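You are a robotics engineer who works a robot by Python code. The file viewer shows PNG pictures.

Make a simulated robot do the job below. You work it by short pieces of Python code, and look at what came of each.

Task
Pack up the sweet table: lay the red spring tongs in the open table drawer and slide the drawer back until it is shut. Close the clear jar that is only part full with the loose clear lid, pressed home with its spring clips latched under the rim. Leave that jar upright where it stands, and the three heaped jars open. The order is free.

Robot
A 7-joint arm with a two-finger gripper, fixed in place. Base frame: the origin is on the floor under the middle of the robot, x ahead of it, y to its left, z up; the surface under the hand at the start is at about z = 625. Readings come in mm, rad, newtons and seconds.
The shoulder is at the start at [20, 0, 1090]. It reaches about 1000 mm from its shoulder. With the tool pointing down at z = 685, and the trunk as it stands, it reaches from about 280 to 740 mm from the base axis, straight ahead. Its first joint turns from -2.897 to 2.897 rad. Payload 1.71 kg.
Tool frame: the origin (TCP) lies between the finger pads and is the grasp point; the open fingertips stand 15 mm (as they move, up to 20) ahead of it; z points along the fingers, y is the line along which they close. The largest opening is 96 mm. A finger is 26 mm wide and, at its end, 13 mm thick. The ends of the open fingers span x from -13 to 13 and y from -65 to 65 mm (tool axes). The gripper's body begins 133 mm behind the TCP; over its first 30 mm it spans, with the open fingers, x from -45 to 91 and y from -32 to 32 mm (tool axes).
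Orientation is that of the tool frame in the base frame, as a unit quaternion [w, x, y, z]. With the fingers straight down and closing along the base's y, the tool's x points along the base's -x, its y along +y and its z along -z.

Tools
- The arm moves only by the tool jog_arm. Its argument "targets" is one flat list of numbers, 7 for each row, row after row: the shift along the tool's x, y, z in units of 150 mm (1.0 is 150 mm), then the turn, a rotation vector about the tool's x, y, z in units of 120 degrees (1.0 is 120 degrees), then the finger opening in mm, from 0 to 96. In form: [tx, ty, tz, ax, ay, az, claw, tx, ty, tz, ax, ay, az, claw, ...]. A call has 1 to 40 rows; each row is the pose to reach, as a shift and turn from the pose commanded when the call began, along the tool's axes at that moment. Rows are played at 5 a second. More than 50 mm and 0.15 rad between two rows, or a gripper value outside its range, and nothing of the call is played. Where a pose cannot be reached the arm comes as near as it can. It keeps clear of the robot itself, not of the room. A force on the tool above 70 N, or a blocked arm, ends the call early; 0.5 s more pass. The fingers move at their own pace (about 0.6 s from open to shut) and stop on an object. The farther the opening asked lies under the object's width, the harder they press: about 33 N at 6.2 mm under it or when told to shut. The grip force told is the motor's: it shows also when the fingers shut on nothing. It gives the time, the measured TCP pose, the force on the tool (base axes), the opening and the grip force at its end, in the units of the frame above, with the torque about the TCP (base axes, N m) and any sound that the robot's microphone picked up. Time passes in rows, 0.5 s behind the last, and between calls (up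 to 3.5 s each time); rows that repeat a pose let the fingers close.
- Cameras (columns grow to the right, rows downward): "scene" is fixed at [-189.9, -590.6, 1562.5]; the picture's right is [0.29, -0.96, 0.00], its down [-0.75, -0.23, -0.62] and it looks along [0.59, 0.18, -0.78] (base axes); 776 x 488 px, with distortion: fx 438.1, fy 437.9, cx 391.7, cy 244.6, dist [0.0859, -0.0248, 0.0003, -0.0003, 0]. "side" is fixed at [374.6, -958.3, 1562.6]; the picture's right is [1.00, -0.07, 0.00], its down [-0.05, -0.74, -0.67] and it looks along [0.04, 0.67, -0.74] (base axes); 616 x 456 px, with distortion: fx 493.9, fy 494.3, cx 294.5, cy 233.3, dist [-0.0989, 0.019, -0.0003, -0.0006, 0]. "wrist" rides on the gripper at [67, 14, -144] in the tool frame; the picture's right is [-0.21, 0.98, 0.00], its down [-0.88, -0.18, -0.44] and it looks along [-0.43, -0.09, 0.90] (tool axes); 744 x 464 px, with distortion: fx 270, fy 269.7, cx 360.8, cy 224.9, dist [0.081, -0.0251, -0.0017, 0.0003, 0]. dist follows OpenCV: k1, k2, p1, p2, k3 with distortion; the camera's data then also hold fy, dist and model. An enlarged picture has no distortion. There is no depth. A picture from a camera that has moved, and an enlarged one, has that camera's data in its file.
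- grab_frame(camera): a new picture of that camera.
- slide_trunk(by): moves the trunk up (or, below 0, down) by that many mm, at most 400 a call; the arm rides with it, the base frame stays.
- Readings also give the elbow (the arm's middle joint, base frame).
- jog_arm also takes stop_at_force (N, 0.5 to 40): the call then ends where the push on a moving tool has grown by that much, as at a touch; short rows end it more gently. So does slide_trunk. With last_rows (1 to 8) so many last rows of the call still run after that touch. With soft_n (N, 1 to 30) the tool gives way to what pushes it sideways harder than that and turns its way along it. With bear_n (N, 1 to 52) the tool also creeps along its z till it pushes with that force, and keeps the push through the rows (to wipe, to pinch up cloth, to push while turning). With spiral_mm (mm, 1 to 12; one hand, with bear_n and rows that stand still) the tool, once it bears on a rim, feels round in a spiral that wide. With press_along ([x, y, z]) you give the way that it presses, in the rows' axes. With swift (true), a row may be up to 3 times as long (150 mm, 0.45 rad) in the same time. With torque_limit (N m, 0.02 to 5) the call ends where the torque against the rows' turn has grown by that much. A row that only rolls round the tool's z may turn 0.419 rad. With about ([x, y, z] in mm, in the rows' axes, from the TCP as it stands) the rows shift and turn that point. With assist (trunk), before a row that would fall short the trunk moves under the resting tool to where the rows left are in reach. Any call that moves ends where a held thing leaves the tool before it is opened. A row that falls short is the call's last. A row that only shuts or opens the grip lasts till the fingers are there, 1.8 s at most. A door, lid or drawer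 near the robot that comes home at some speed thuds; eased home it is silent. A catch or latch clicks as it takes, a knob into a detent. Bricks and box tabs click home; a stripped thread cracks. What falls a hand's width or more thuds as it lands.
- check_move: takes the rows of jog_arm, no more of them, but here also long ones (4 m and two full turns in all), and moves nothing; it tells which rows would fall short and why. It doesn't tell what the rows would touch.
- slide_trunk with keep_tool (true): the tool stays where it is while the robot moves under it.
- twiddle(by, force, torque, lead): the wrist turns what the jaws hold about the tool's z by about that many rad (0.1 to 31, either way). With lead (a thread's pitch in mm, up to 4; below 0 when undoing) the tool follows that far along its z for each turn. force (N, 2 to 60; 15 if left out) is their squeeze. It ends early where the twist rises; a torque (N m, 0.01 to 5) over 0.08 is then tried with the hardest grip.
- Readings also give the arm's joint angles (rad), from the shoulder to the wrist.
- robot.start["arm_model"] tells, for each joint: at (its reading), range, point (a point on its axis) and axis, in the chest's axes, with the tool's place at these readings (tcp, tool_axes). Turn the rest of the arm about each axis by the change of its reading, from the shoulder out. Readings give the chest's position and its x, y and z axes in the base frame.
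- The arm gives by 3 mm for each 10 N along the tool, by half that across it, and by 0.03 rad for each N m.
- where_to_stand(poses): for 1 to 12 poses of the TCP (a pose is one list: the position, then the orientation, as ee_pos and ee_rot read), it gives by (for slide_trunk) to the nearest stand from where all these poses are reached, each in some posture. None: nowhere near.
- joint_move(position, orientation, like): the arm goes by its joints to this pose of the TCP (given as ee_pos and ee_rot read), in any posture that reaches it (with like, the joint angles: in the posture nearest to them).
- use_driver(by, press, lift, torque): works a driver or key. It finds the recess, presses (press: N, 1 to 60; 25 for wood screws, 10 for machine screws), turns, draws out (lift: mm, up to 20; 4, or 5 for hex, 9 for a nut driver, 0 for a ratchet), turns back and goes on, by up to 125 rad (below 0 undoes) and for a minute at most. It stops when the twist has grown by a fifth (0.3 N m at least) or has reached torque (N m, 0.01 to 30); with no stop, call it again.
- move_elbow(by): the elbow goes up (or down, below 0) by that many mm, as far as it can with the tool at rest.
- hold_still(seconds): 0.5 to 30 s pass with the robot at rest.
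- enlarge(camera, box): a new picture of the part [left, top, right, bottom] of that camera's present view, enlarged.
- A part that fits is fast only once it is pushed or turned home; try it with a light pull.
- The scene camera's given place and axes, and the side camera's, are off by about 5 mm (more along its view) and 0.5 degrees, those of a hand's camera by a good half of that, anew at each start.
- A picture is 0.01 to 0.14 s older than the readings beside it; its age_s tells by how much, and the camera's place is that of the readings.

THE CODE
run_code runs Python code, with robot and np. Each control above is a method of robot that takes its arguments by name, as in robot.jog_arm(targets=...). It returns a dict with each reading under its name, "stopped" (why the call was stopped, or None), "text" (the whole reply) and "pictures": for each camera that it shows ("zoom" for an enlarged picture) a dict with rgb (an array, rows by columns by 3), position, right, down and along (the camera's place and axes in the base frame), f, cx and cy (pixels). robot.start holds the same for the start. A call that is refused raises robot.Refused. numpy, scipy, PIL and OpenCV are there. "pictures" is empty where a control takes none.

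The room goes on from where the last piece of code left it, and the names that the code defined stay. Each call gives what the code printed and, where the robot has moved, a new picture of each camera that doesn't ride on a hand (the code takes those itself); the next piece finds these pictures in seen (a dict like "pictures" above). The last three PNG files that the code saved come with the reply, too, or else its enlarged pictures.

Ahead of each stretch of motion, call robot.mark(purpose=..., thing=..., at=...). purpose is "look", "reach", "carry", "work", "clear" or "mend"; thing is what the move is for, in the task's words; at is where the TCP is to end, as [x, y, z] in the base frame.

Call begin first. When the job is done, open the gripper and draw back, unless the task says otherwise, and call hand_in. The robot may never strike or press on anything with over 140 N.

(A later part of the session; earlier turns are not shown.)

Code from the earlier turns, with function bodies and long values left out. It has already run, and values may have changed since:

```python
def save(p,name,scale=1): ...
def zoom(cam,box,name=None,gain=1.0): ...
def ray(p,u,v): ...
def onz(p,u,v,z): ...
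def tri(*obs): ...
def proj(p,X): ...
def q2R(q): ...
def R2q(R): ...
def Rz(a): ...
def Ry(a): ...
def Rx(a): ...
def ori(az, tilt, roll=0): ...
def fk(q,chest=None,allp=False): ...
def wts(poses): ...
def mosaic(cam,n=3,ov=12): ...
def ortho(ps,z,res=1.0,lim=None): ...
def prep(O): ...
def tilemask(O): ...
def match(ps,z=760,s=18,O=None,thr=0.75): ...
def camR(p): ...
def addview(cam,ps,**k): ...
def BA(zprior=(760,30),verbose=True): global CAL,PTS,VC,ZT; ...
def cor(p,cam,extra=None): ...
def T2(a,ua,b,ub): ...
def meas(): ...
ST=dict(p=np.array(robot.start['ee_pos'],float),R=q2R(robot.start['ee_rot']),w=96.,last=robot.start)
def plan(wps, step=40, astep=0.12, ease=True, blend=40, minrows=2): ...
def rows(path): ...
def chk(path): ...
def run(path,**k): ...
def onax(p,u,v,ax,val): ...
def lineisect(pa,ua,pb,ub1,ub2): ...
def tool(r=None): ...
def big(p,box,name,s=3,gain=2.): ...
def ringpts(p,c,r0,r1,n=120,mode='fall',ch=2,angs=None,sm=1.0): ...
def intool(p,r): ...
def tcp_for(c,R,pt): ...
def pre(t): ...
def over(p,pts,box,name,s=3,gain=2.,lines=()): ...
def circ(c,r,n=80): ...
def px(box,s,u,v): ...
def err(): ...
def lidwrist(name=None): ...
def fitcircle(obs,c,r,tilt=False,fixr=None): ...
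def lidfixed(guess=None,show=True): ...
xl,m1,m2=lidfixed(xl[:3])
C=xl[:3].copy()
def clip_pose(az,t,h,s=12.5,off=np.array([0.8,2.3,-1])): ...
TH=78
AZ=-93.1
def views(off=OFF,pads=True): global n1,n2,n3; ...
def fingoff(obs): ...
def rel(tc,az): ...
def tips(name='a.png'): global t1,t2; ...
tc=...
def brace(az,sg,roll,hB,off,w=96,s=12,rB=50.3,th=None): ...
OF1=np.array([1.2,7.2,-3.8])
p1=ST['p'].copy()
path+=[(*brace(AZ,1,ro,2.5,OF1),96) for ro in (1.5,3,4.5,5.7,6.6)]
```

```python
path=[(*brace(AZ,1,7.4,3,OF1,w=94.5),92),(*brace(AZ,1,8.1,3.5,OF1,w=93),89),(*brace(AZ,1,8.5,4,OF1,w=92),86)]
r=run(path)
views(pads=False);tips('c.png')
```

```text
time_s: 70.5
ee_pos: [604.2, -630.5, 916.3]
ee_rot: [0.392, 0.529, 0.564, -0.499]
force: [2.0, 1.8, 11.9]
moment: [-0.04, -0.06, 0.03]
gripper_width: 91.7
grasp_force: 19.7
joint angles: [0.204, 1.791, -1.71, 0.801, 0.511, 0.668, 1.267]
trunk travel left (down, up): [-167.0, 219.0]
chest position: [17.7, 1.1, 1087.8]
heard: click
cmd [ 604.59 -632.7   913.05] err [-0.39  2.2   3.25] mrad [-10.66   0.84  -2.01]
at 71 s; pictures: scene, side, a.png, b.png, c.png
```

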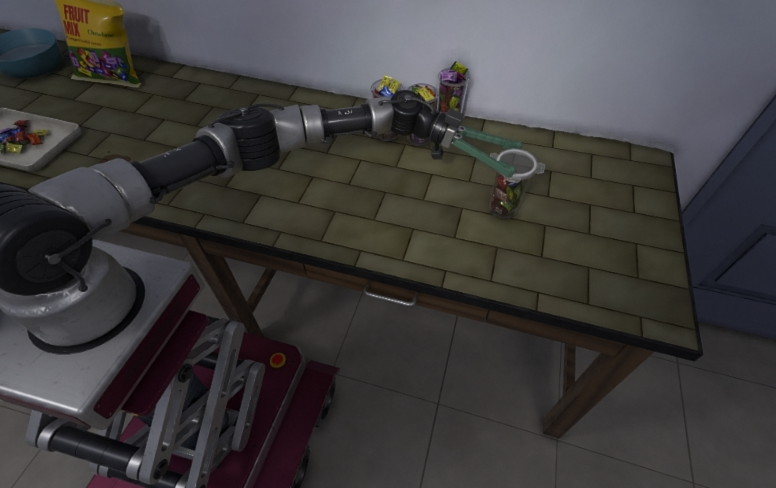

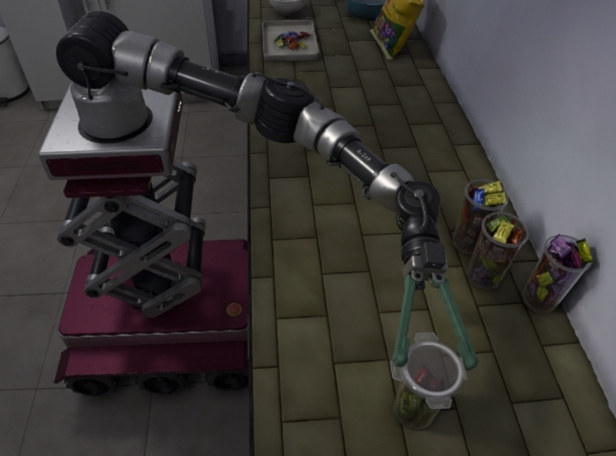

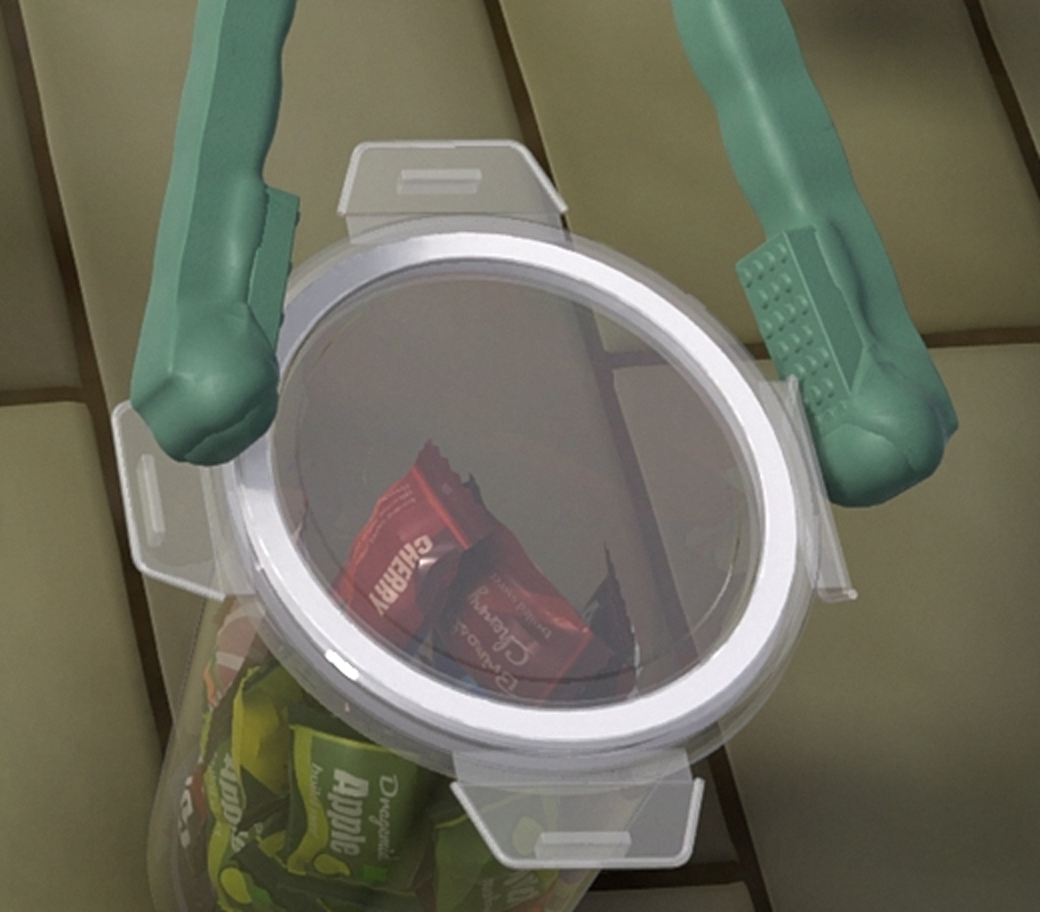

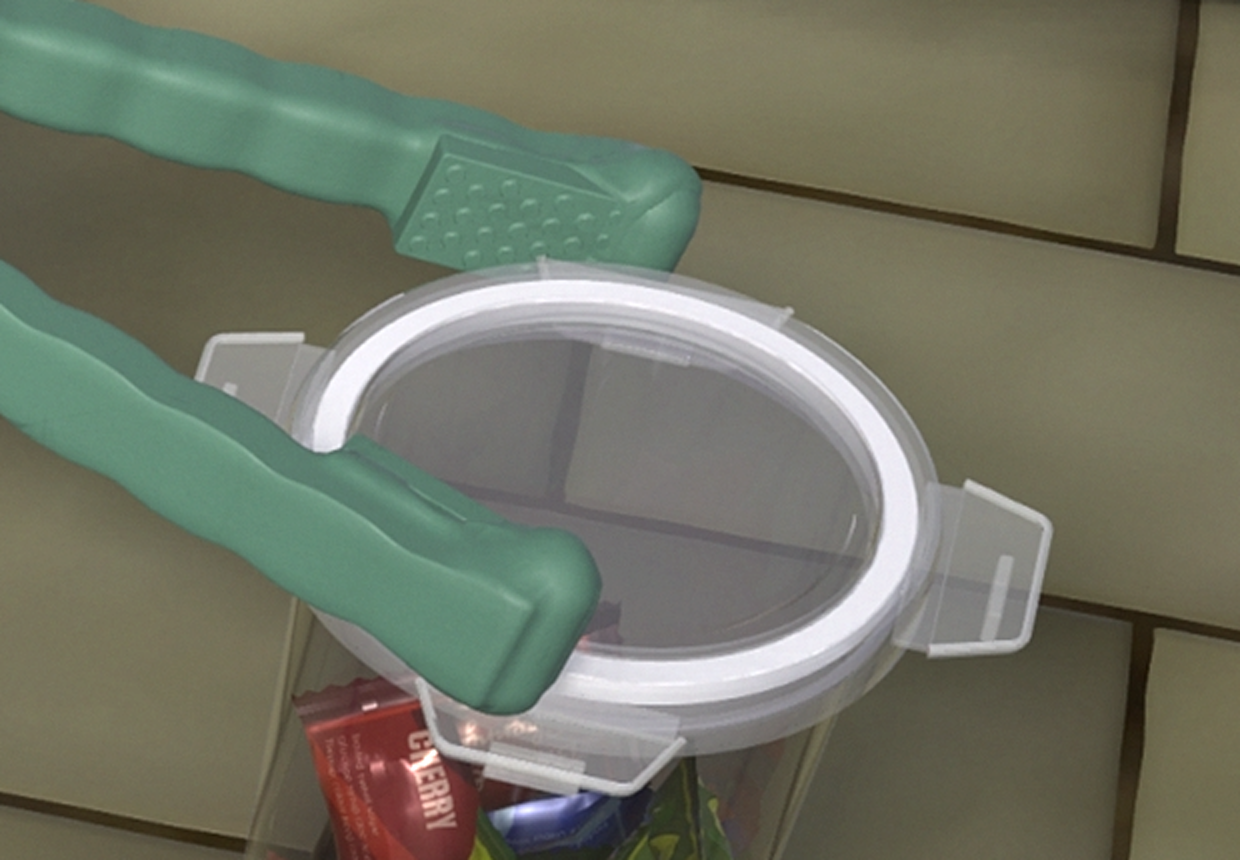

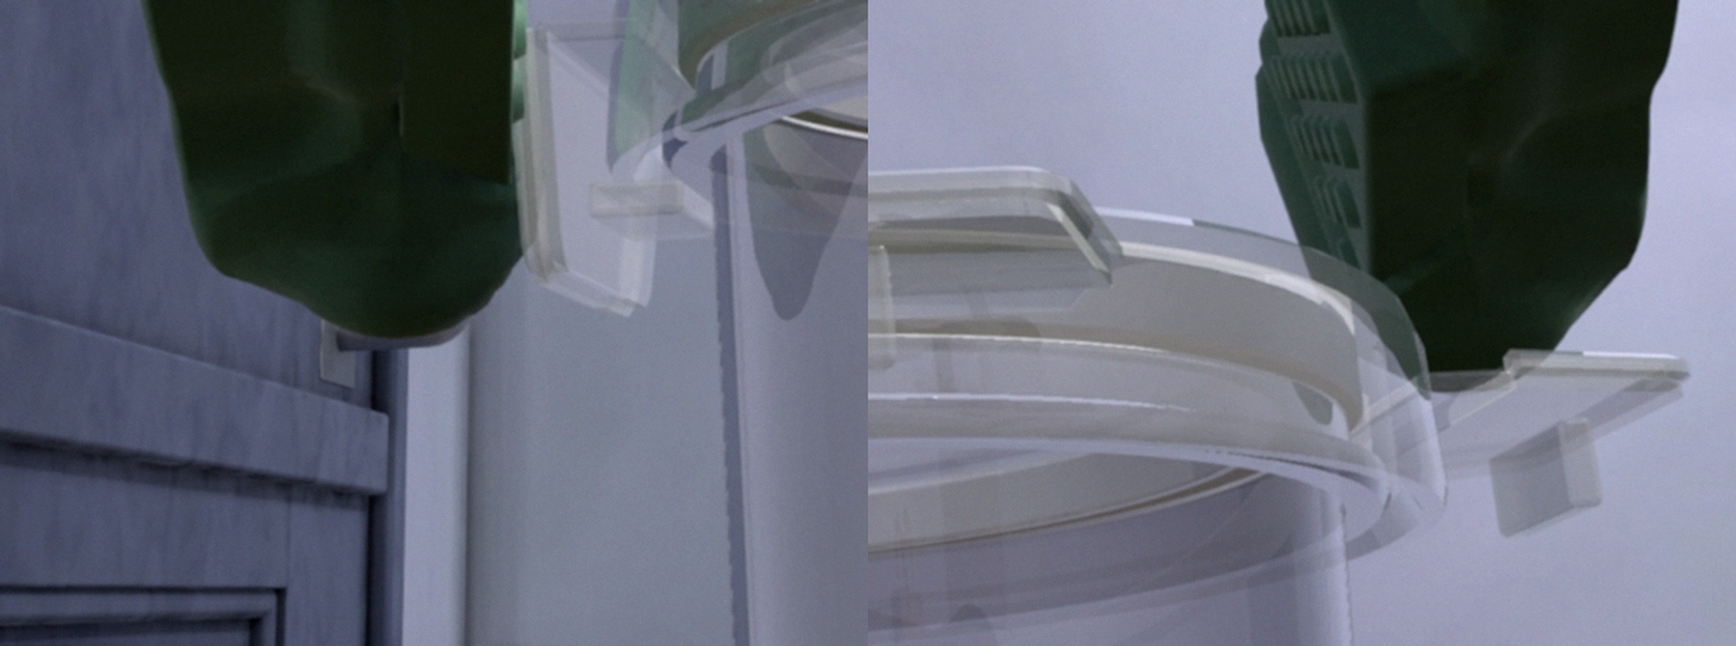

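```python
def release(az,sg,off): return [(*brace(az,sg,8.5,7,off,w=93),92),(*brace(az,sg,8,9,off),96),(*brace(az,sg,5.5,11.5,off),96),(*brace(az,sg,2.5,12,off),96),(*brace(az,sg,0.3,12.5,off),96)]
def fold(az,sg,off): return [(*brace(az,sg,0,11,off),96),(*brace(az,sg,0,8,off),96),(*brace(az,sg,0.5,5,off),96)]+[(*brace(az,sg,ro,2.5,off),96) for ro in (1.5,3,4.5,5.7,6.6)]
def squeeze(az,sg,off): return [(*brace(az,sg,7.4,3,off,w=94.5),92),(*brace(az,sg,8.1,3.5,off,w=93),89),(*brace(az,sg,8.5,4,off,w=92.5),86)]
robot.mark(purpose='work',thing='spring clips of the lid',at=[float(v) for v in brace(AZ,-1,8.5,4,OF1)[0]])
path=release(AZ,1,OF1)+[(*brace(AZ,1,0,12.5,OF1,rB=55),96),(*brace(AZ,-1,0,12.5,OF1,rB=51),96)]+fold(AZ,-1,OF1)
r=run(path)
views(pads=False);tips('c.png')
```

```text
time_s: 73.7
ee_pos: [594.6, -630.8, 915.3]
ee_rot: [0.467, 0.587, 0.504, -0.428]
force: [0.5, 0.2, 10.3]
moment: [-0.04, -0.13, 0.01]
gripper_width: 96.7
grasp_force: 0.2
joint angles: [0.147, 1.801, -1.682, 0.965, 0.593, 0.517, 1.426]
trunk travel left (down, up): [-167.0, 219.0]
chest position: [17.6, 0.9, 1087.8]
cmd [ 595.88 -632.23  913.1 ] err [-1.28  1.43  2.2 ] mrad [-9.44 -1.41 -3.05]
at 74 s; pictures: scene, side, a.png, b.png, c.png
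```

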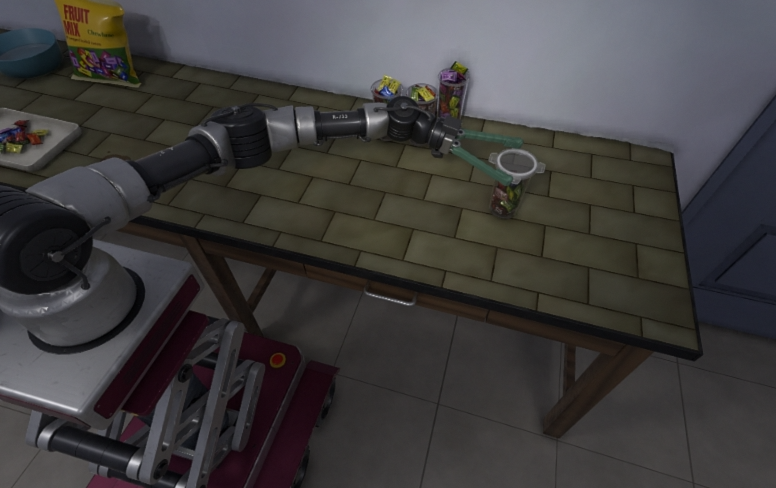

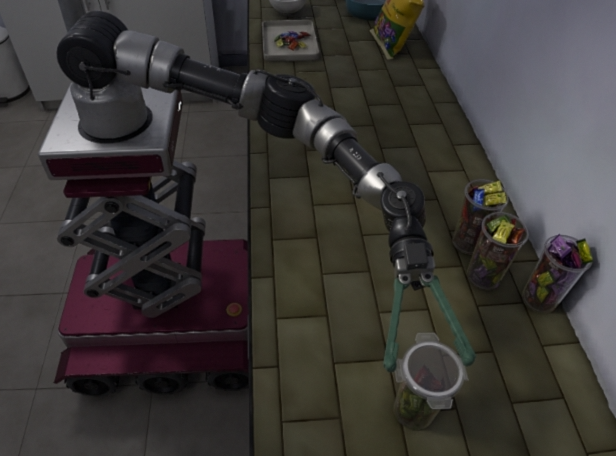

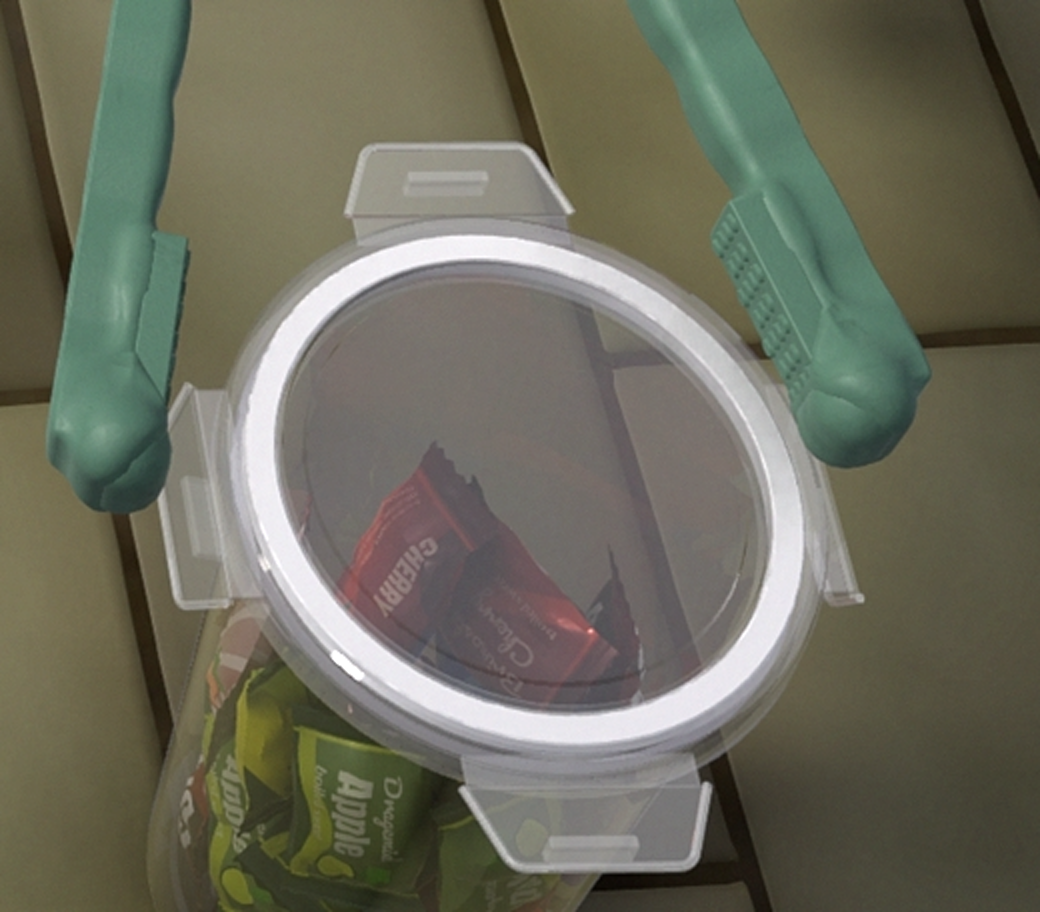

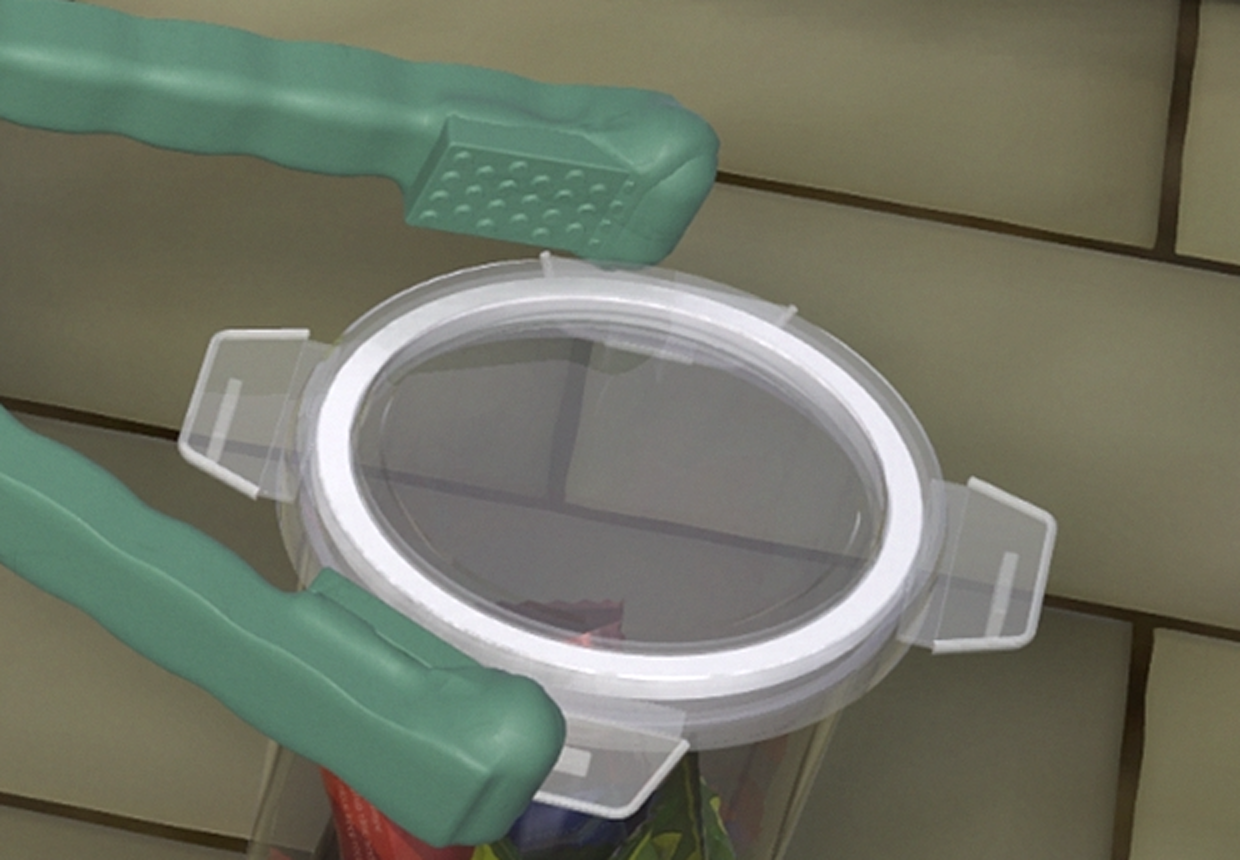

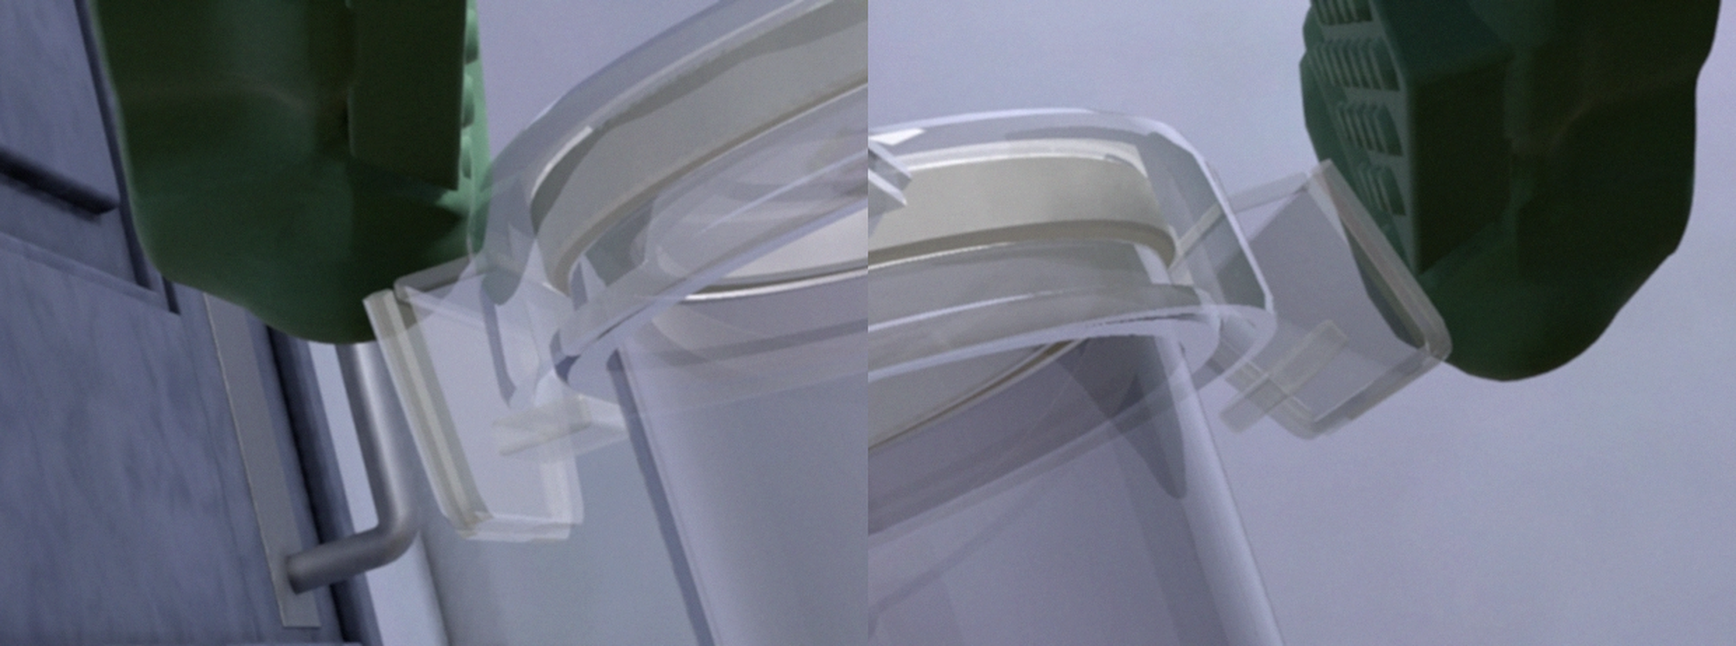

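```python
r=run(squeeze(AZ,-1,OF1))
views(pads=False);tips('c.png')
AZ2=-3.1
def transit(th2,mid):
    keep=dict(ST);pa=release(AZ,-1,OF1)[:3]+[(*brace(AZ,-1,3,17,OF1),96),(*brace(AZ,-1,1,25,OF1),96)]
    ST.update(p=pa[-1][0],R=pa[-1][1],w=96)
    pb=plan([(*clip_pose(-48,mid,45),96),(*clip_pose(AZ2,th2,34),96)],step=25,astep=0.085)+[(*clip_pose(AZ2,th2,h),96) for h in (29,23,19,17)]
    ST.update(keep);return pa,pb
for th2,mid in ((78,78),(78,60),(70,60)):
    pa,pb=transit(th2,mid);chk(pa+pb)
```

```text
time_s: 75.0
ee_pos: [595.7, -629.7, 916.8]
ee_rot: [0.476, 0.594, 0.496, -0.417]
force: [-2.0, 2.3, 12.1]
moment: [0.05, -0.06, -0.01]
gripper_width: 91.7
grasp_force: 27.2
joint angles: [0.141, 1.803, -1.681, 0.977, 0.604, 0.503, 1.45]
trunk travel left (down, up): [-167.0, 219.0]
chest position: [17.5, 1.0, 1087.8]
heard: click
cmd [ 597.59 -632.32  913.02] err [-1.89  2.62  3.78] mrad [-7.34 -3.77 -1.81]
30 rows: every row is in reach
31 rows: every row is in reach
31 rows: every row is in reach
at 75 s; pictures: scene, side, a.png, b.png, c.png
```

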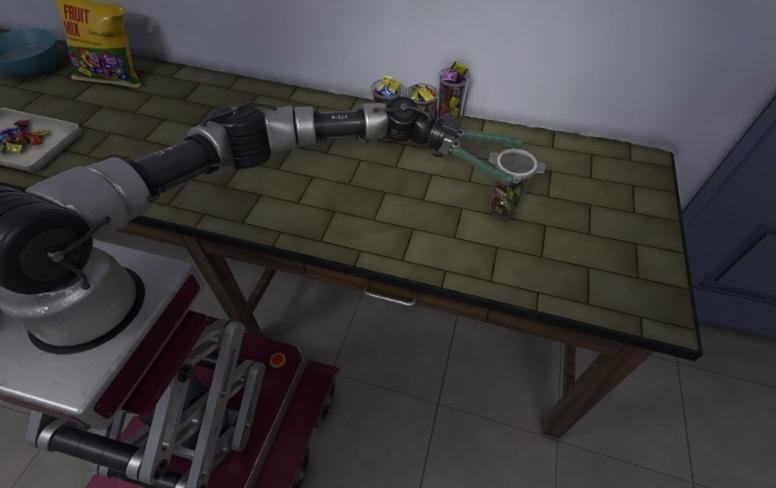

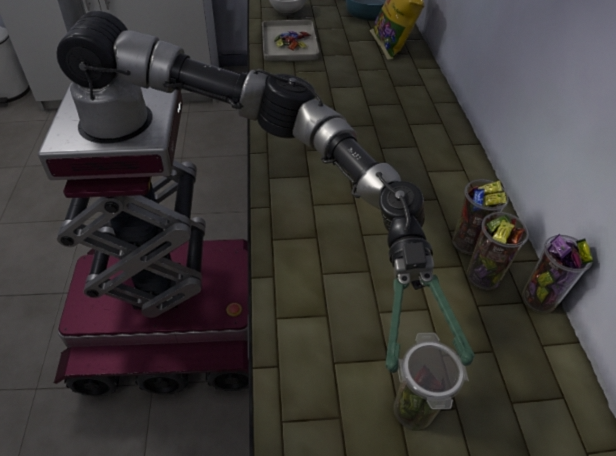

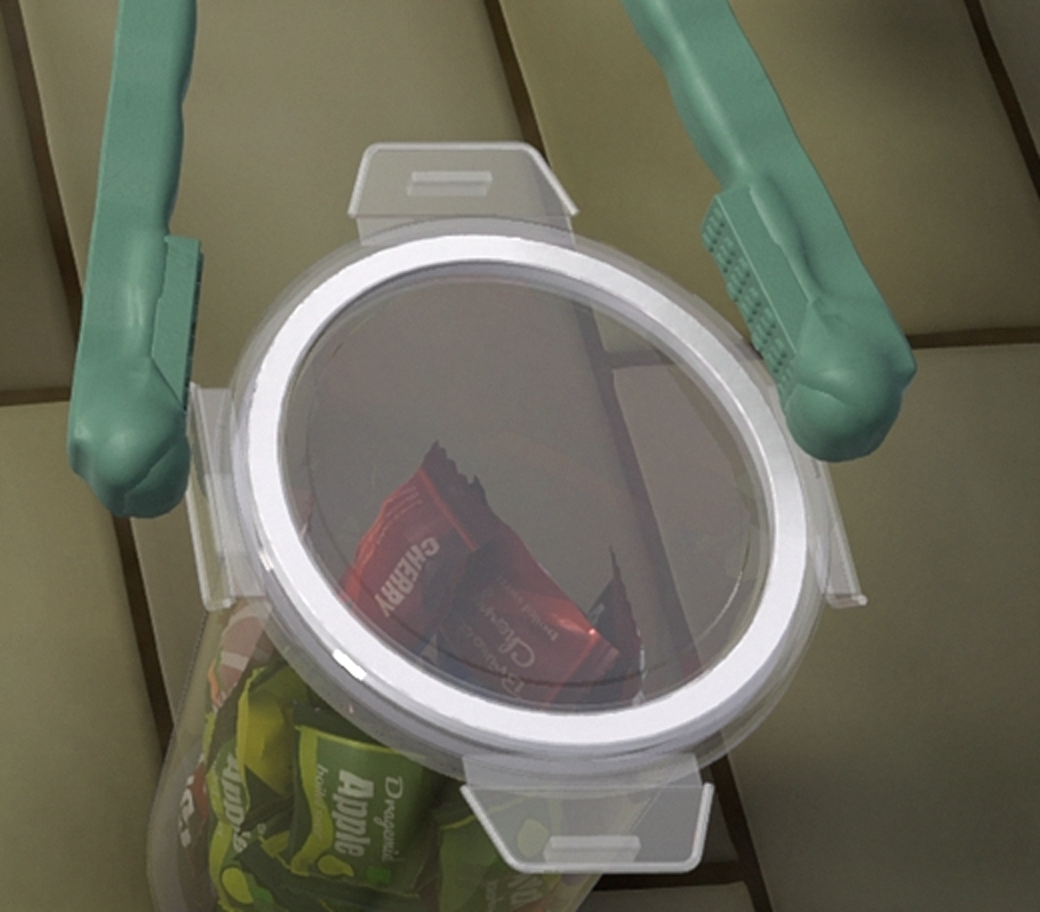

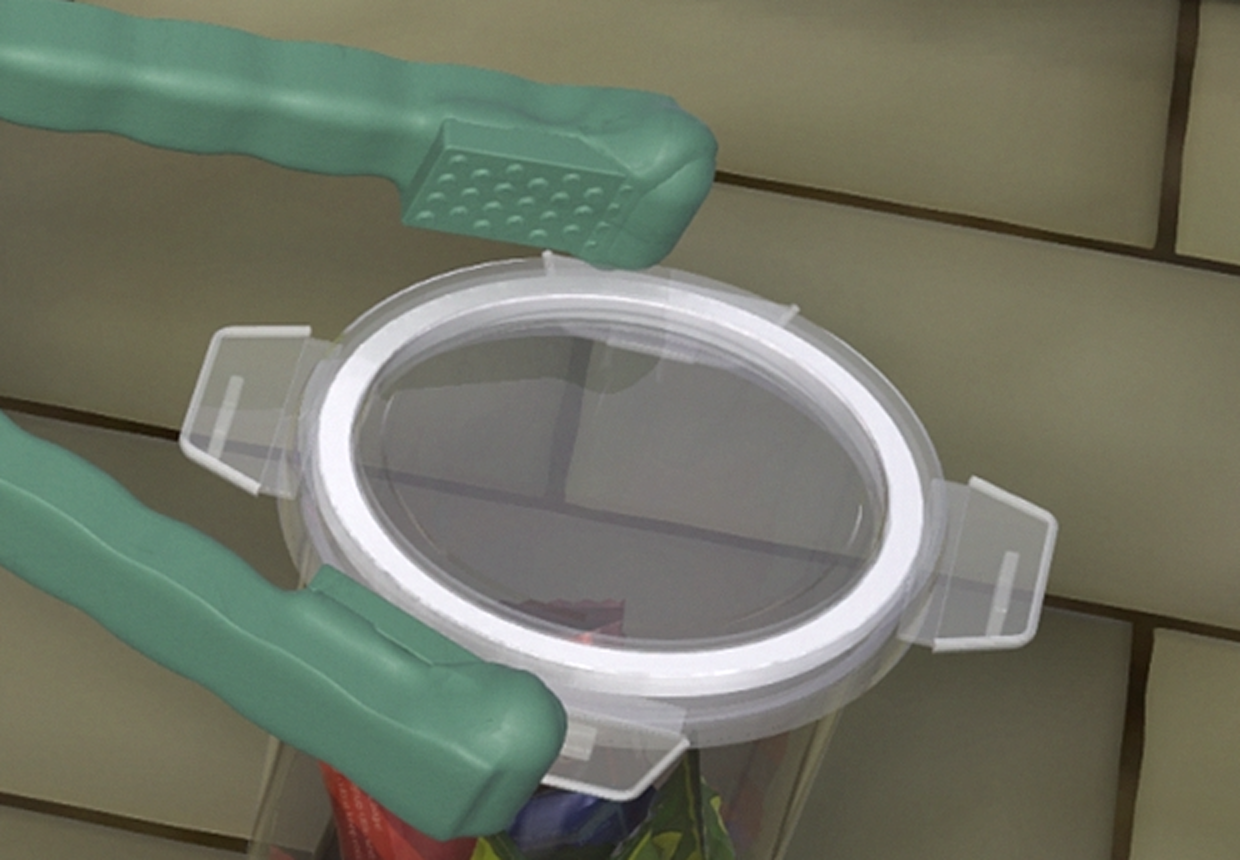

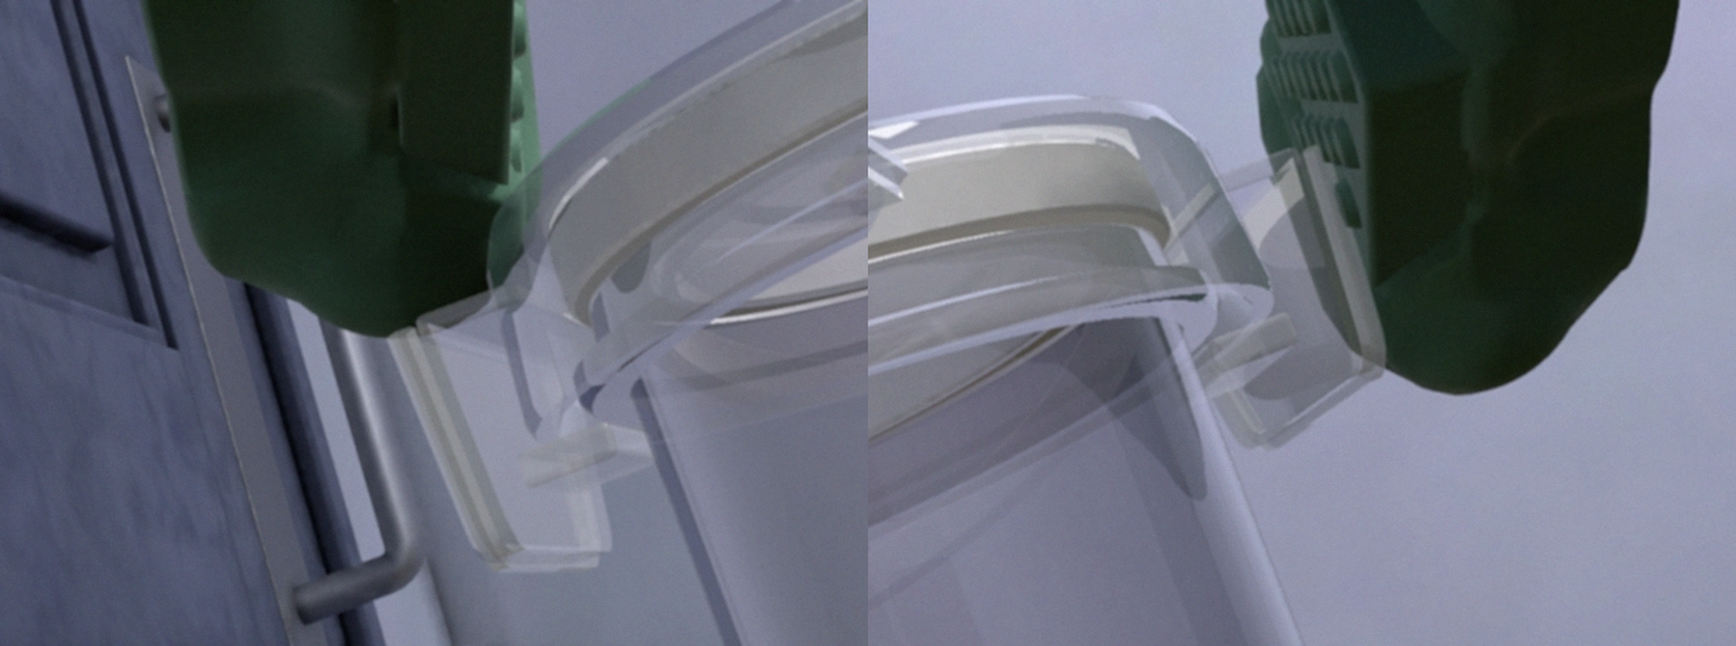

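```python
pa,pb=transit(78,78)
robot.mark(purpose='reach',thing='spring clips of the lid',at=[float(v) for v in pb[-1][0]])
r=run(pa+pb)
print(r['elbow'])
xl,m1,m2=lidfixed(xl[:3],show=False)
views()
```

```text
time_s: 81.5
ee_pos: [581.4, -645.7, 927.0]
ee_rot: [0.628, 0.022, 0.778, -0.015]
force: [-0.8, 0.2, 0.4]
moment: [-0.01, -0.02, 0.01]
gripper_width: 96.0
grasp_force: 0.2
joint angles: [0.824, 1.47, -0.902, 0.873, -0.689, -1.417, 1.176]
trunk travel left (down, up): [-167.0, 219.0]
chest position: [17.2, -1.2, 1088.3]
cmd [ 581.32 -645.36  931.19] err [ 0.08 -0.34 -4.19] mrad [4.46 3.01 1.03]
[273.0, -315.3, 1106.1]
lid by fixed [ 601.4  -644.26  907.23   41.99] tilt mrad [0.84 1.91] res 0.19 to jar [-0.7  -0.74 -3.23]
at 81 s; pictures: scene, side, a.png, b.png, c.png
```

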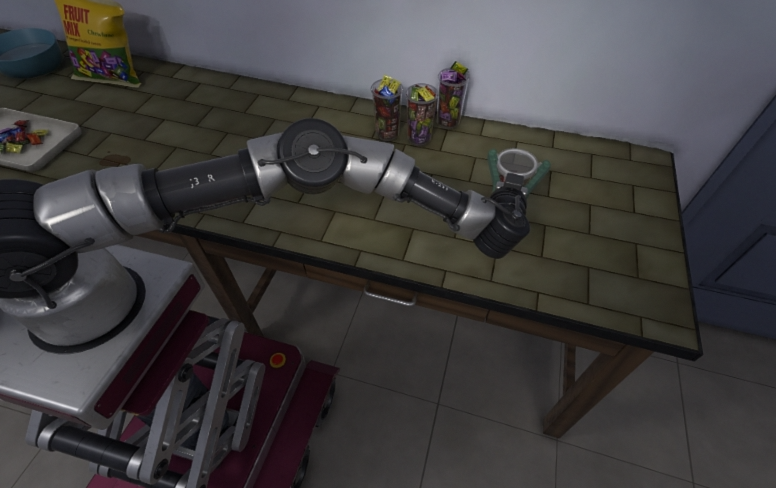

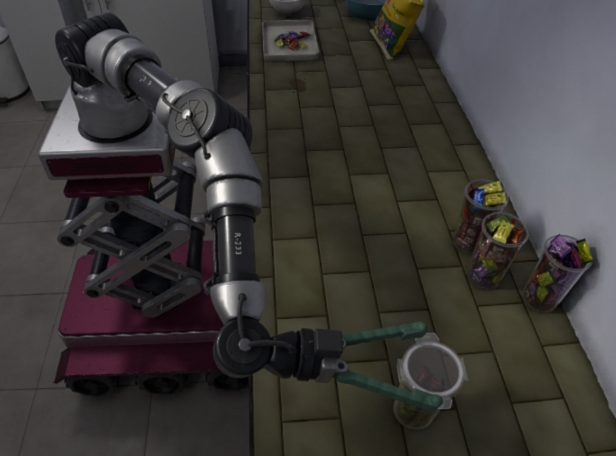

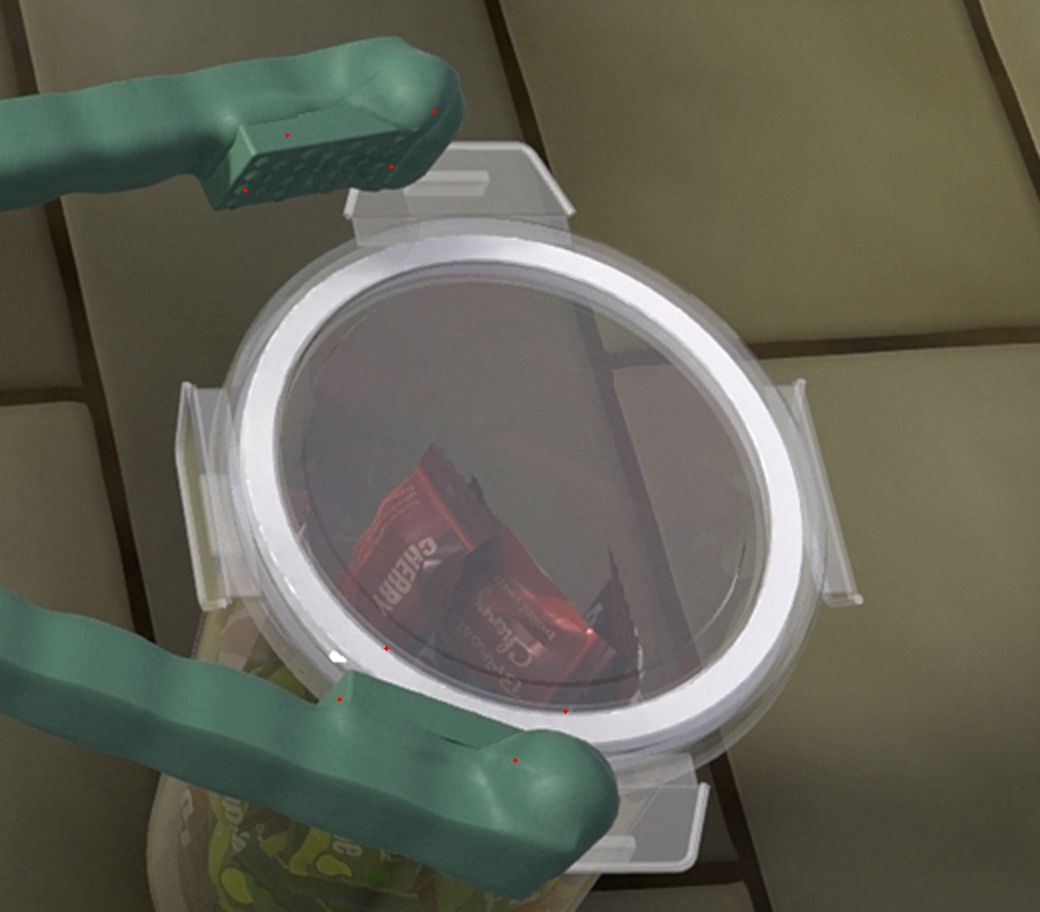

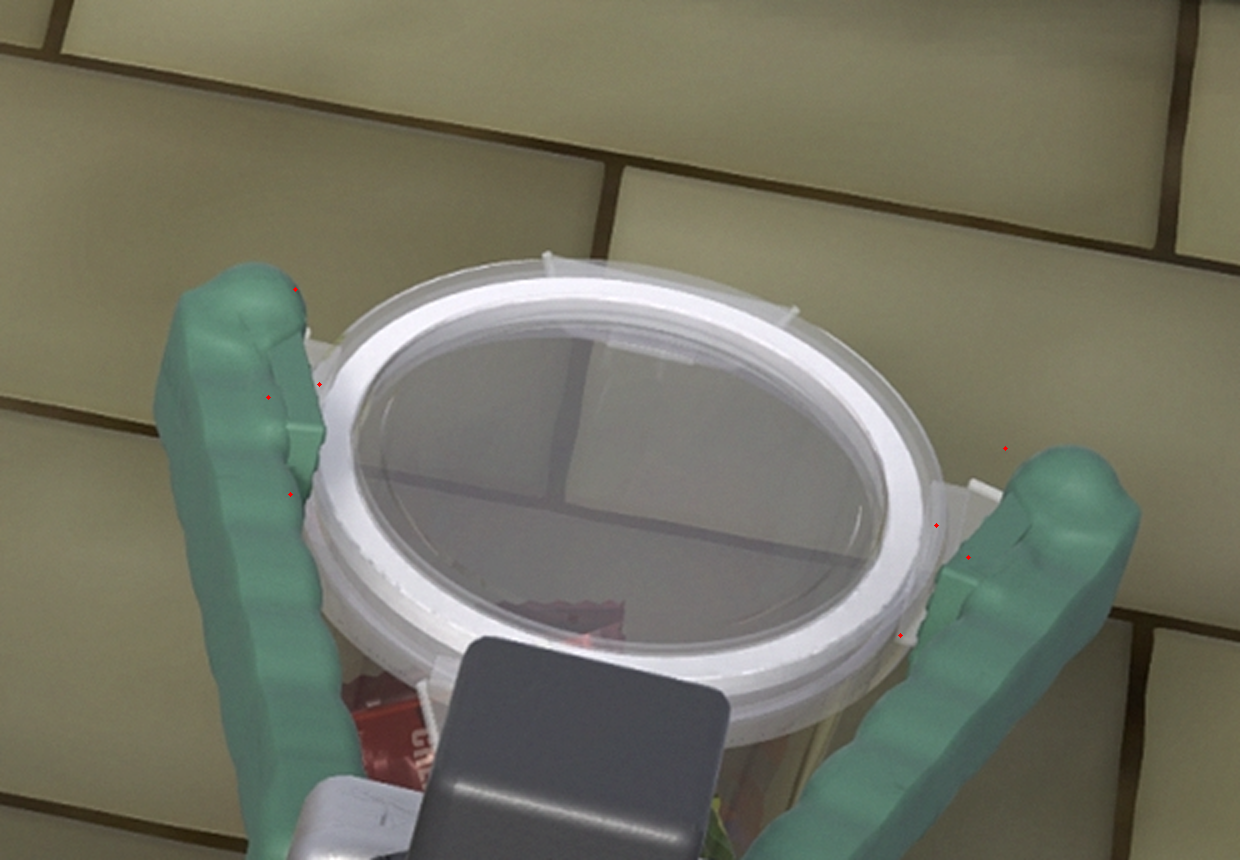

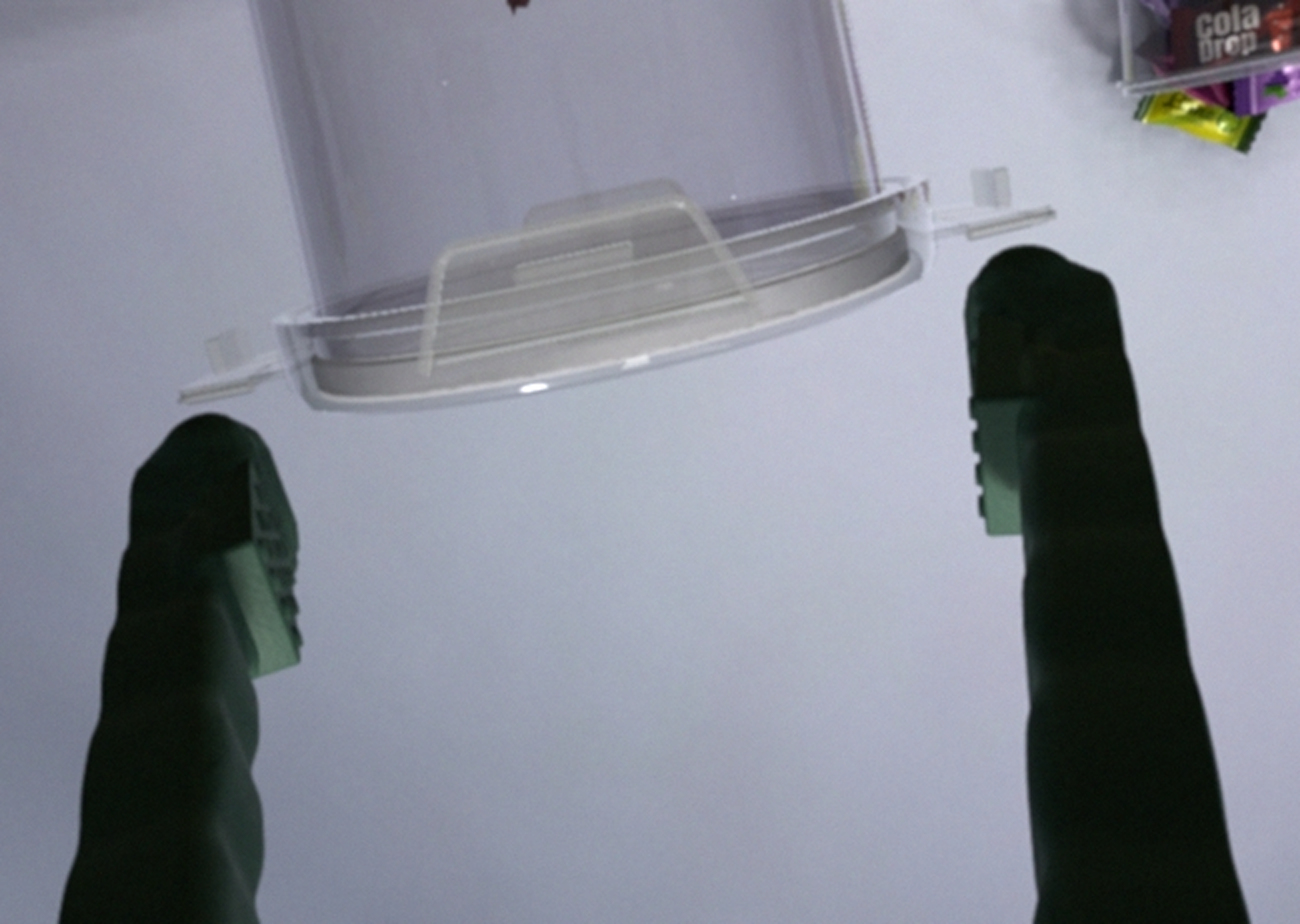

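```python
tc=fingoff((((254,154),(323,428),[-8.5,41.4,-18.5]),((350,670),(943,568),[-8.5,-41.4,-18.5])))
print(rel(tc,AZ2),tc-ST['p']);OF2=tc-ST['p']
def flapline(dirn,ang,c=None):
    c=np.array([C[0],C[1],905.3]) if c is None else c;a=np.radians(ang)
    return np.array([c+Rz(dirn)@[47.1+l*np.cos(a)+0.5*np.sin(a),w,-l*np.sin(a)+0.5*np.cos(a)] for l,w in ((0,18.2),(12,13),(12,-13),(0,-18.2))])
Ls=[flapline(-3.1,90),flapline(176.9,90),flapline(86.9,0),flapline(-93.1,0)]
over(cor(n1,'side'),[],[50,0,570,456],'a.png',2.5,1.7,Ls);
```

```text
[ 578.41 -644.69  924.01] [0.3, 0.3]
[ 578.36 -644.89  924.2 ] [0.2, 0.2]
[-16.16  -1.89  10.9 ] [-2.94  0.57 -7.08]
at 81 s; pictures: a.png
```

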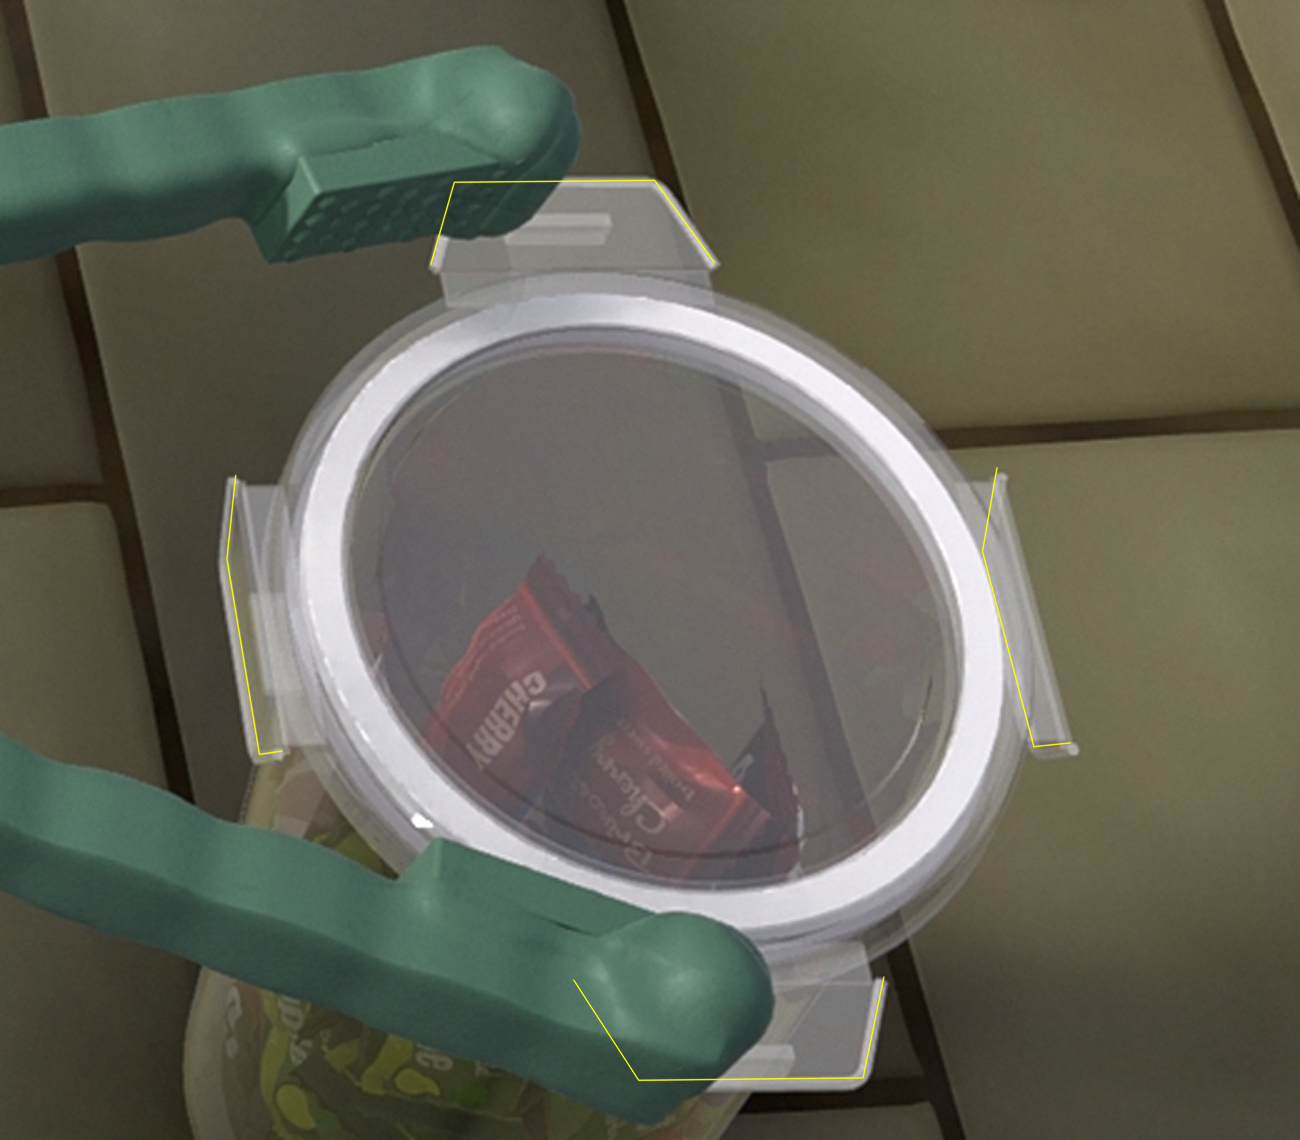

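```python
OF2=OF2+[0,0.6,0]
robot.mark(purpose='work',thing='spring clips of the lid',at=[float(v) for v in brace(AZ2,-1,8.5,4,OF2)[0]])
r=run([(*brace(AZ2,-1,0,11,OF2,s=14,rB=52),96)]+fold(AZ2,-1,OF2))
views(pads=False);tips('c.png')
```

```text
time_s: 83.7
ee_pos: [584.9, -648.2, 916.8]
ee_rot: [0.63, 0.057, 0.774, 0.027]
force: [0.0, -1.2, 7.4]
moment: [0.11, -0.03, -0.02]
gripper_width: 96.0
grasp_force: 0.3
joint angles: [0.866, 1.508, -0.878, 0.768, -0.709, -1.391, 1.3]
trunk travel left (down, up): [-167.0, 219.0]
chest position: [16.8, -1.0, 1088.3]
cmd [ 585.27 -649.58  916.39] err [-0.37  1.38  0.41] mrad [-1.43 -1.83 -0.71]
at 84 s; pictures: scene, side, a.png, b.png, c.png
```

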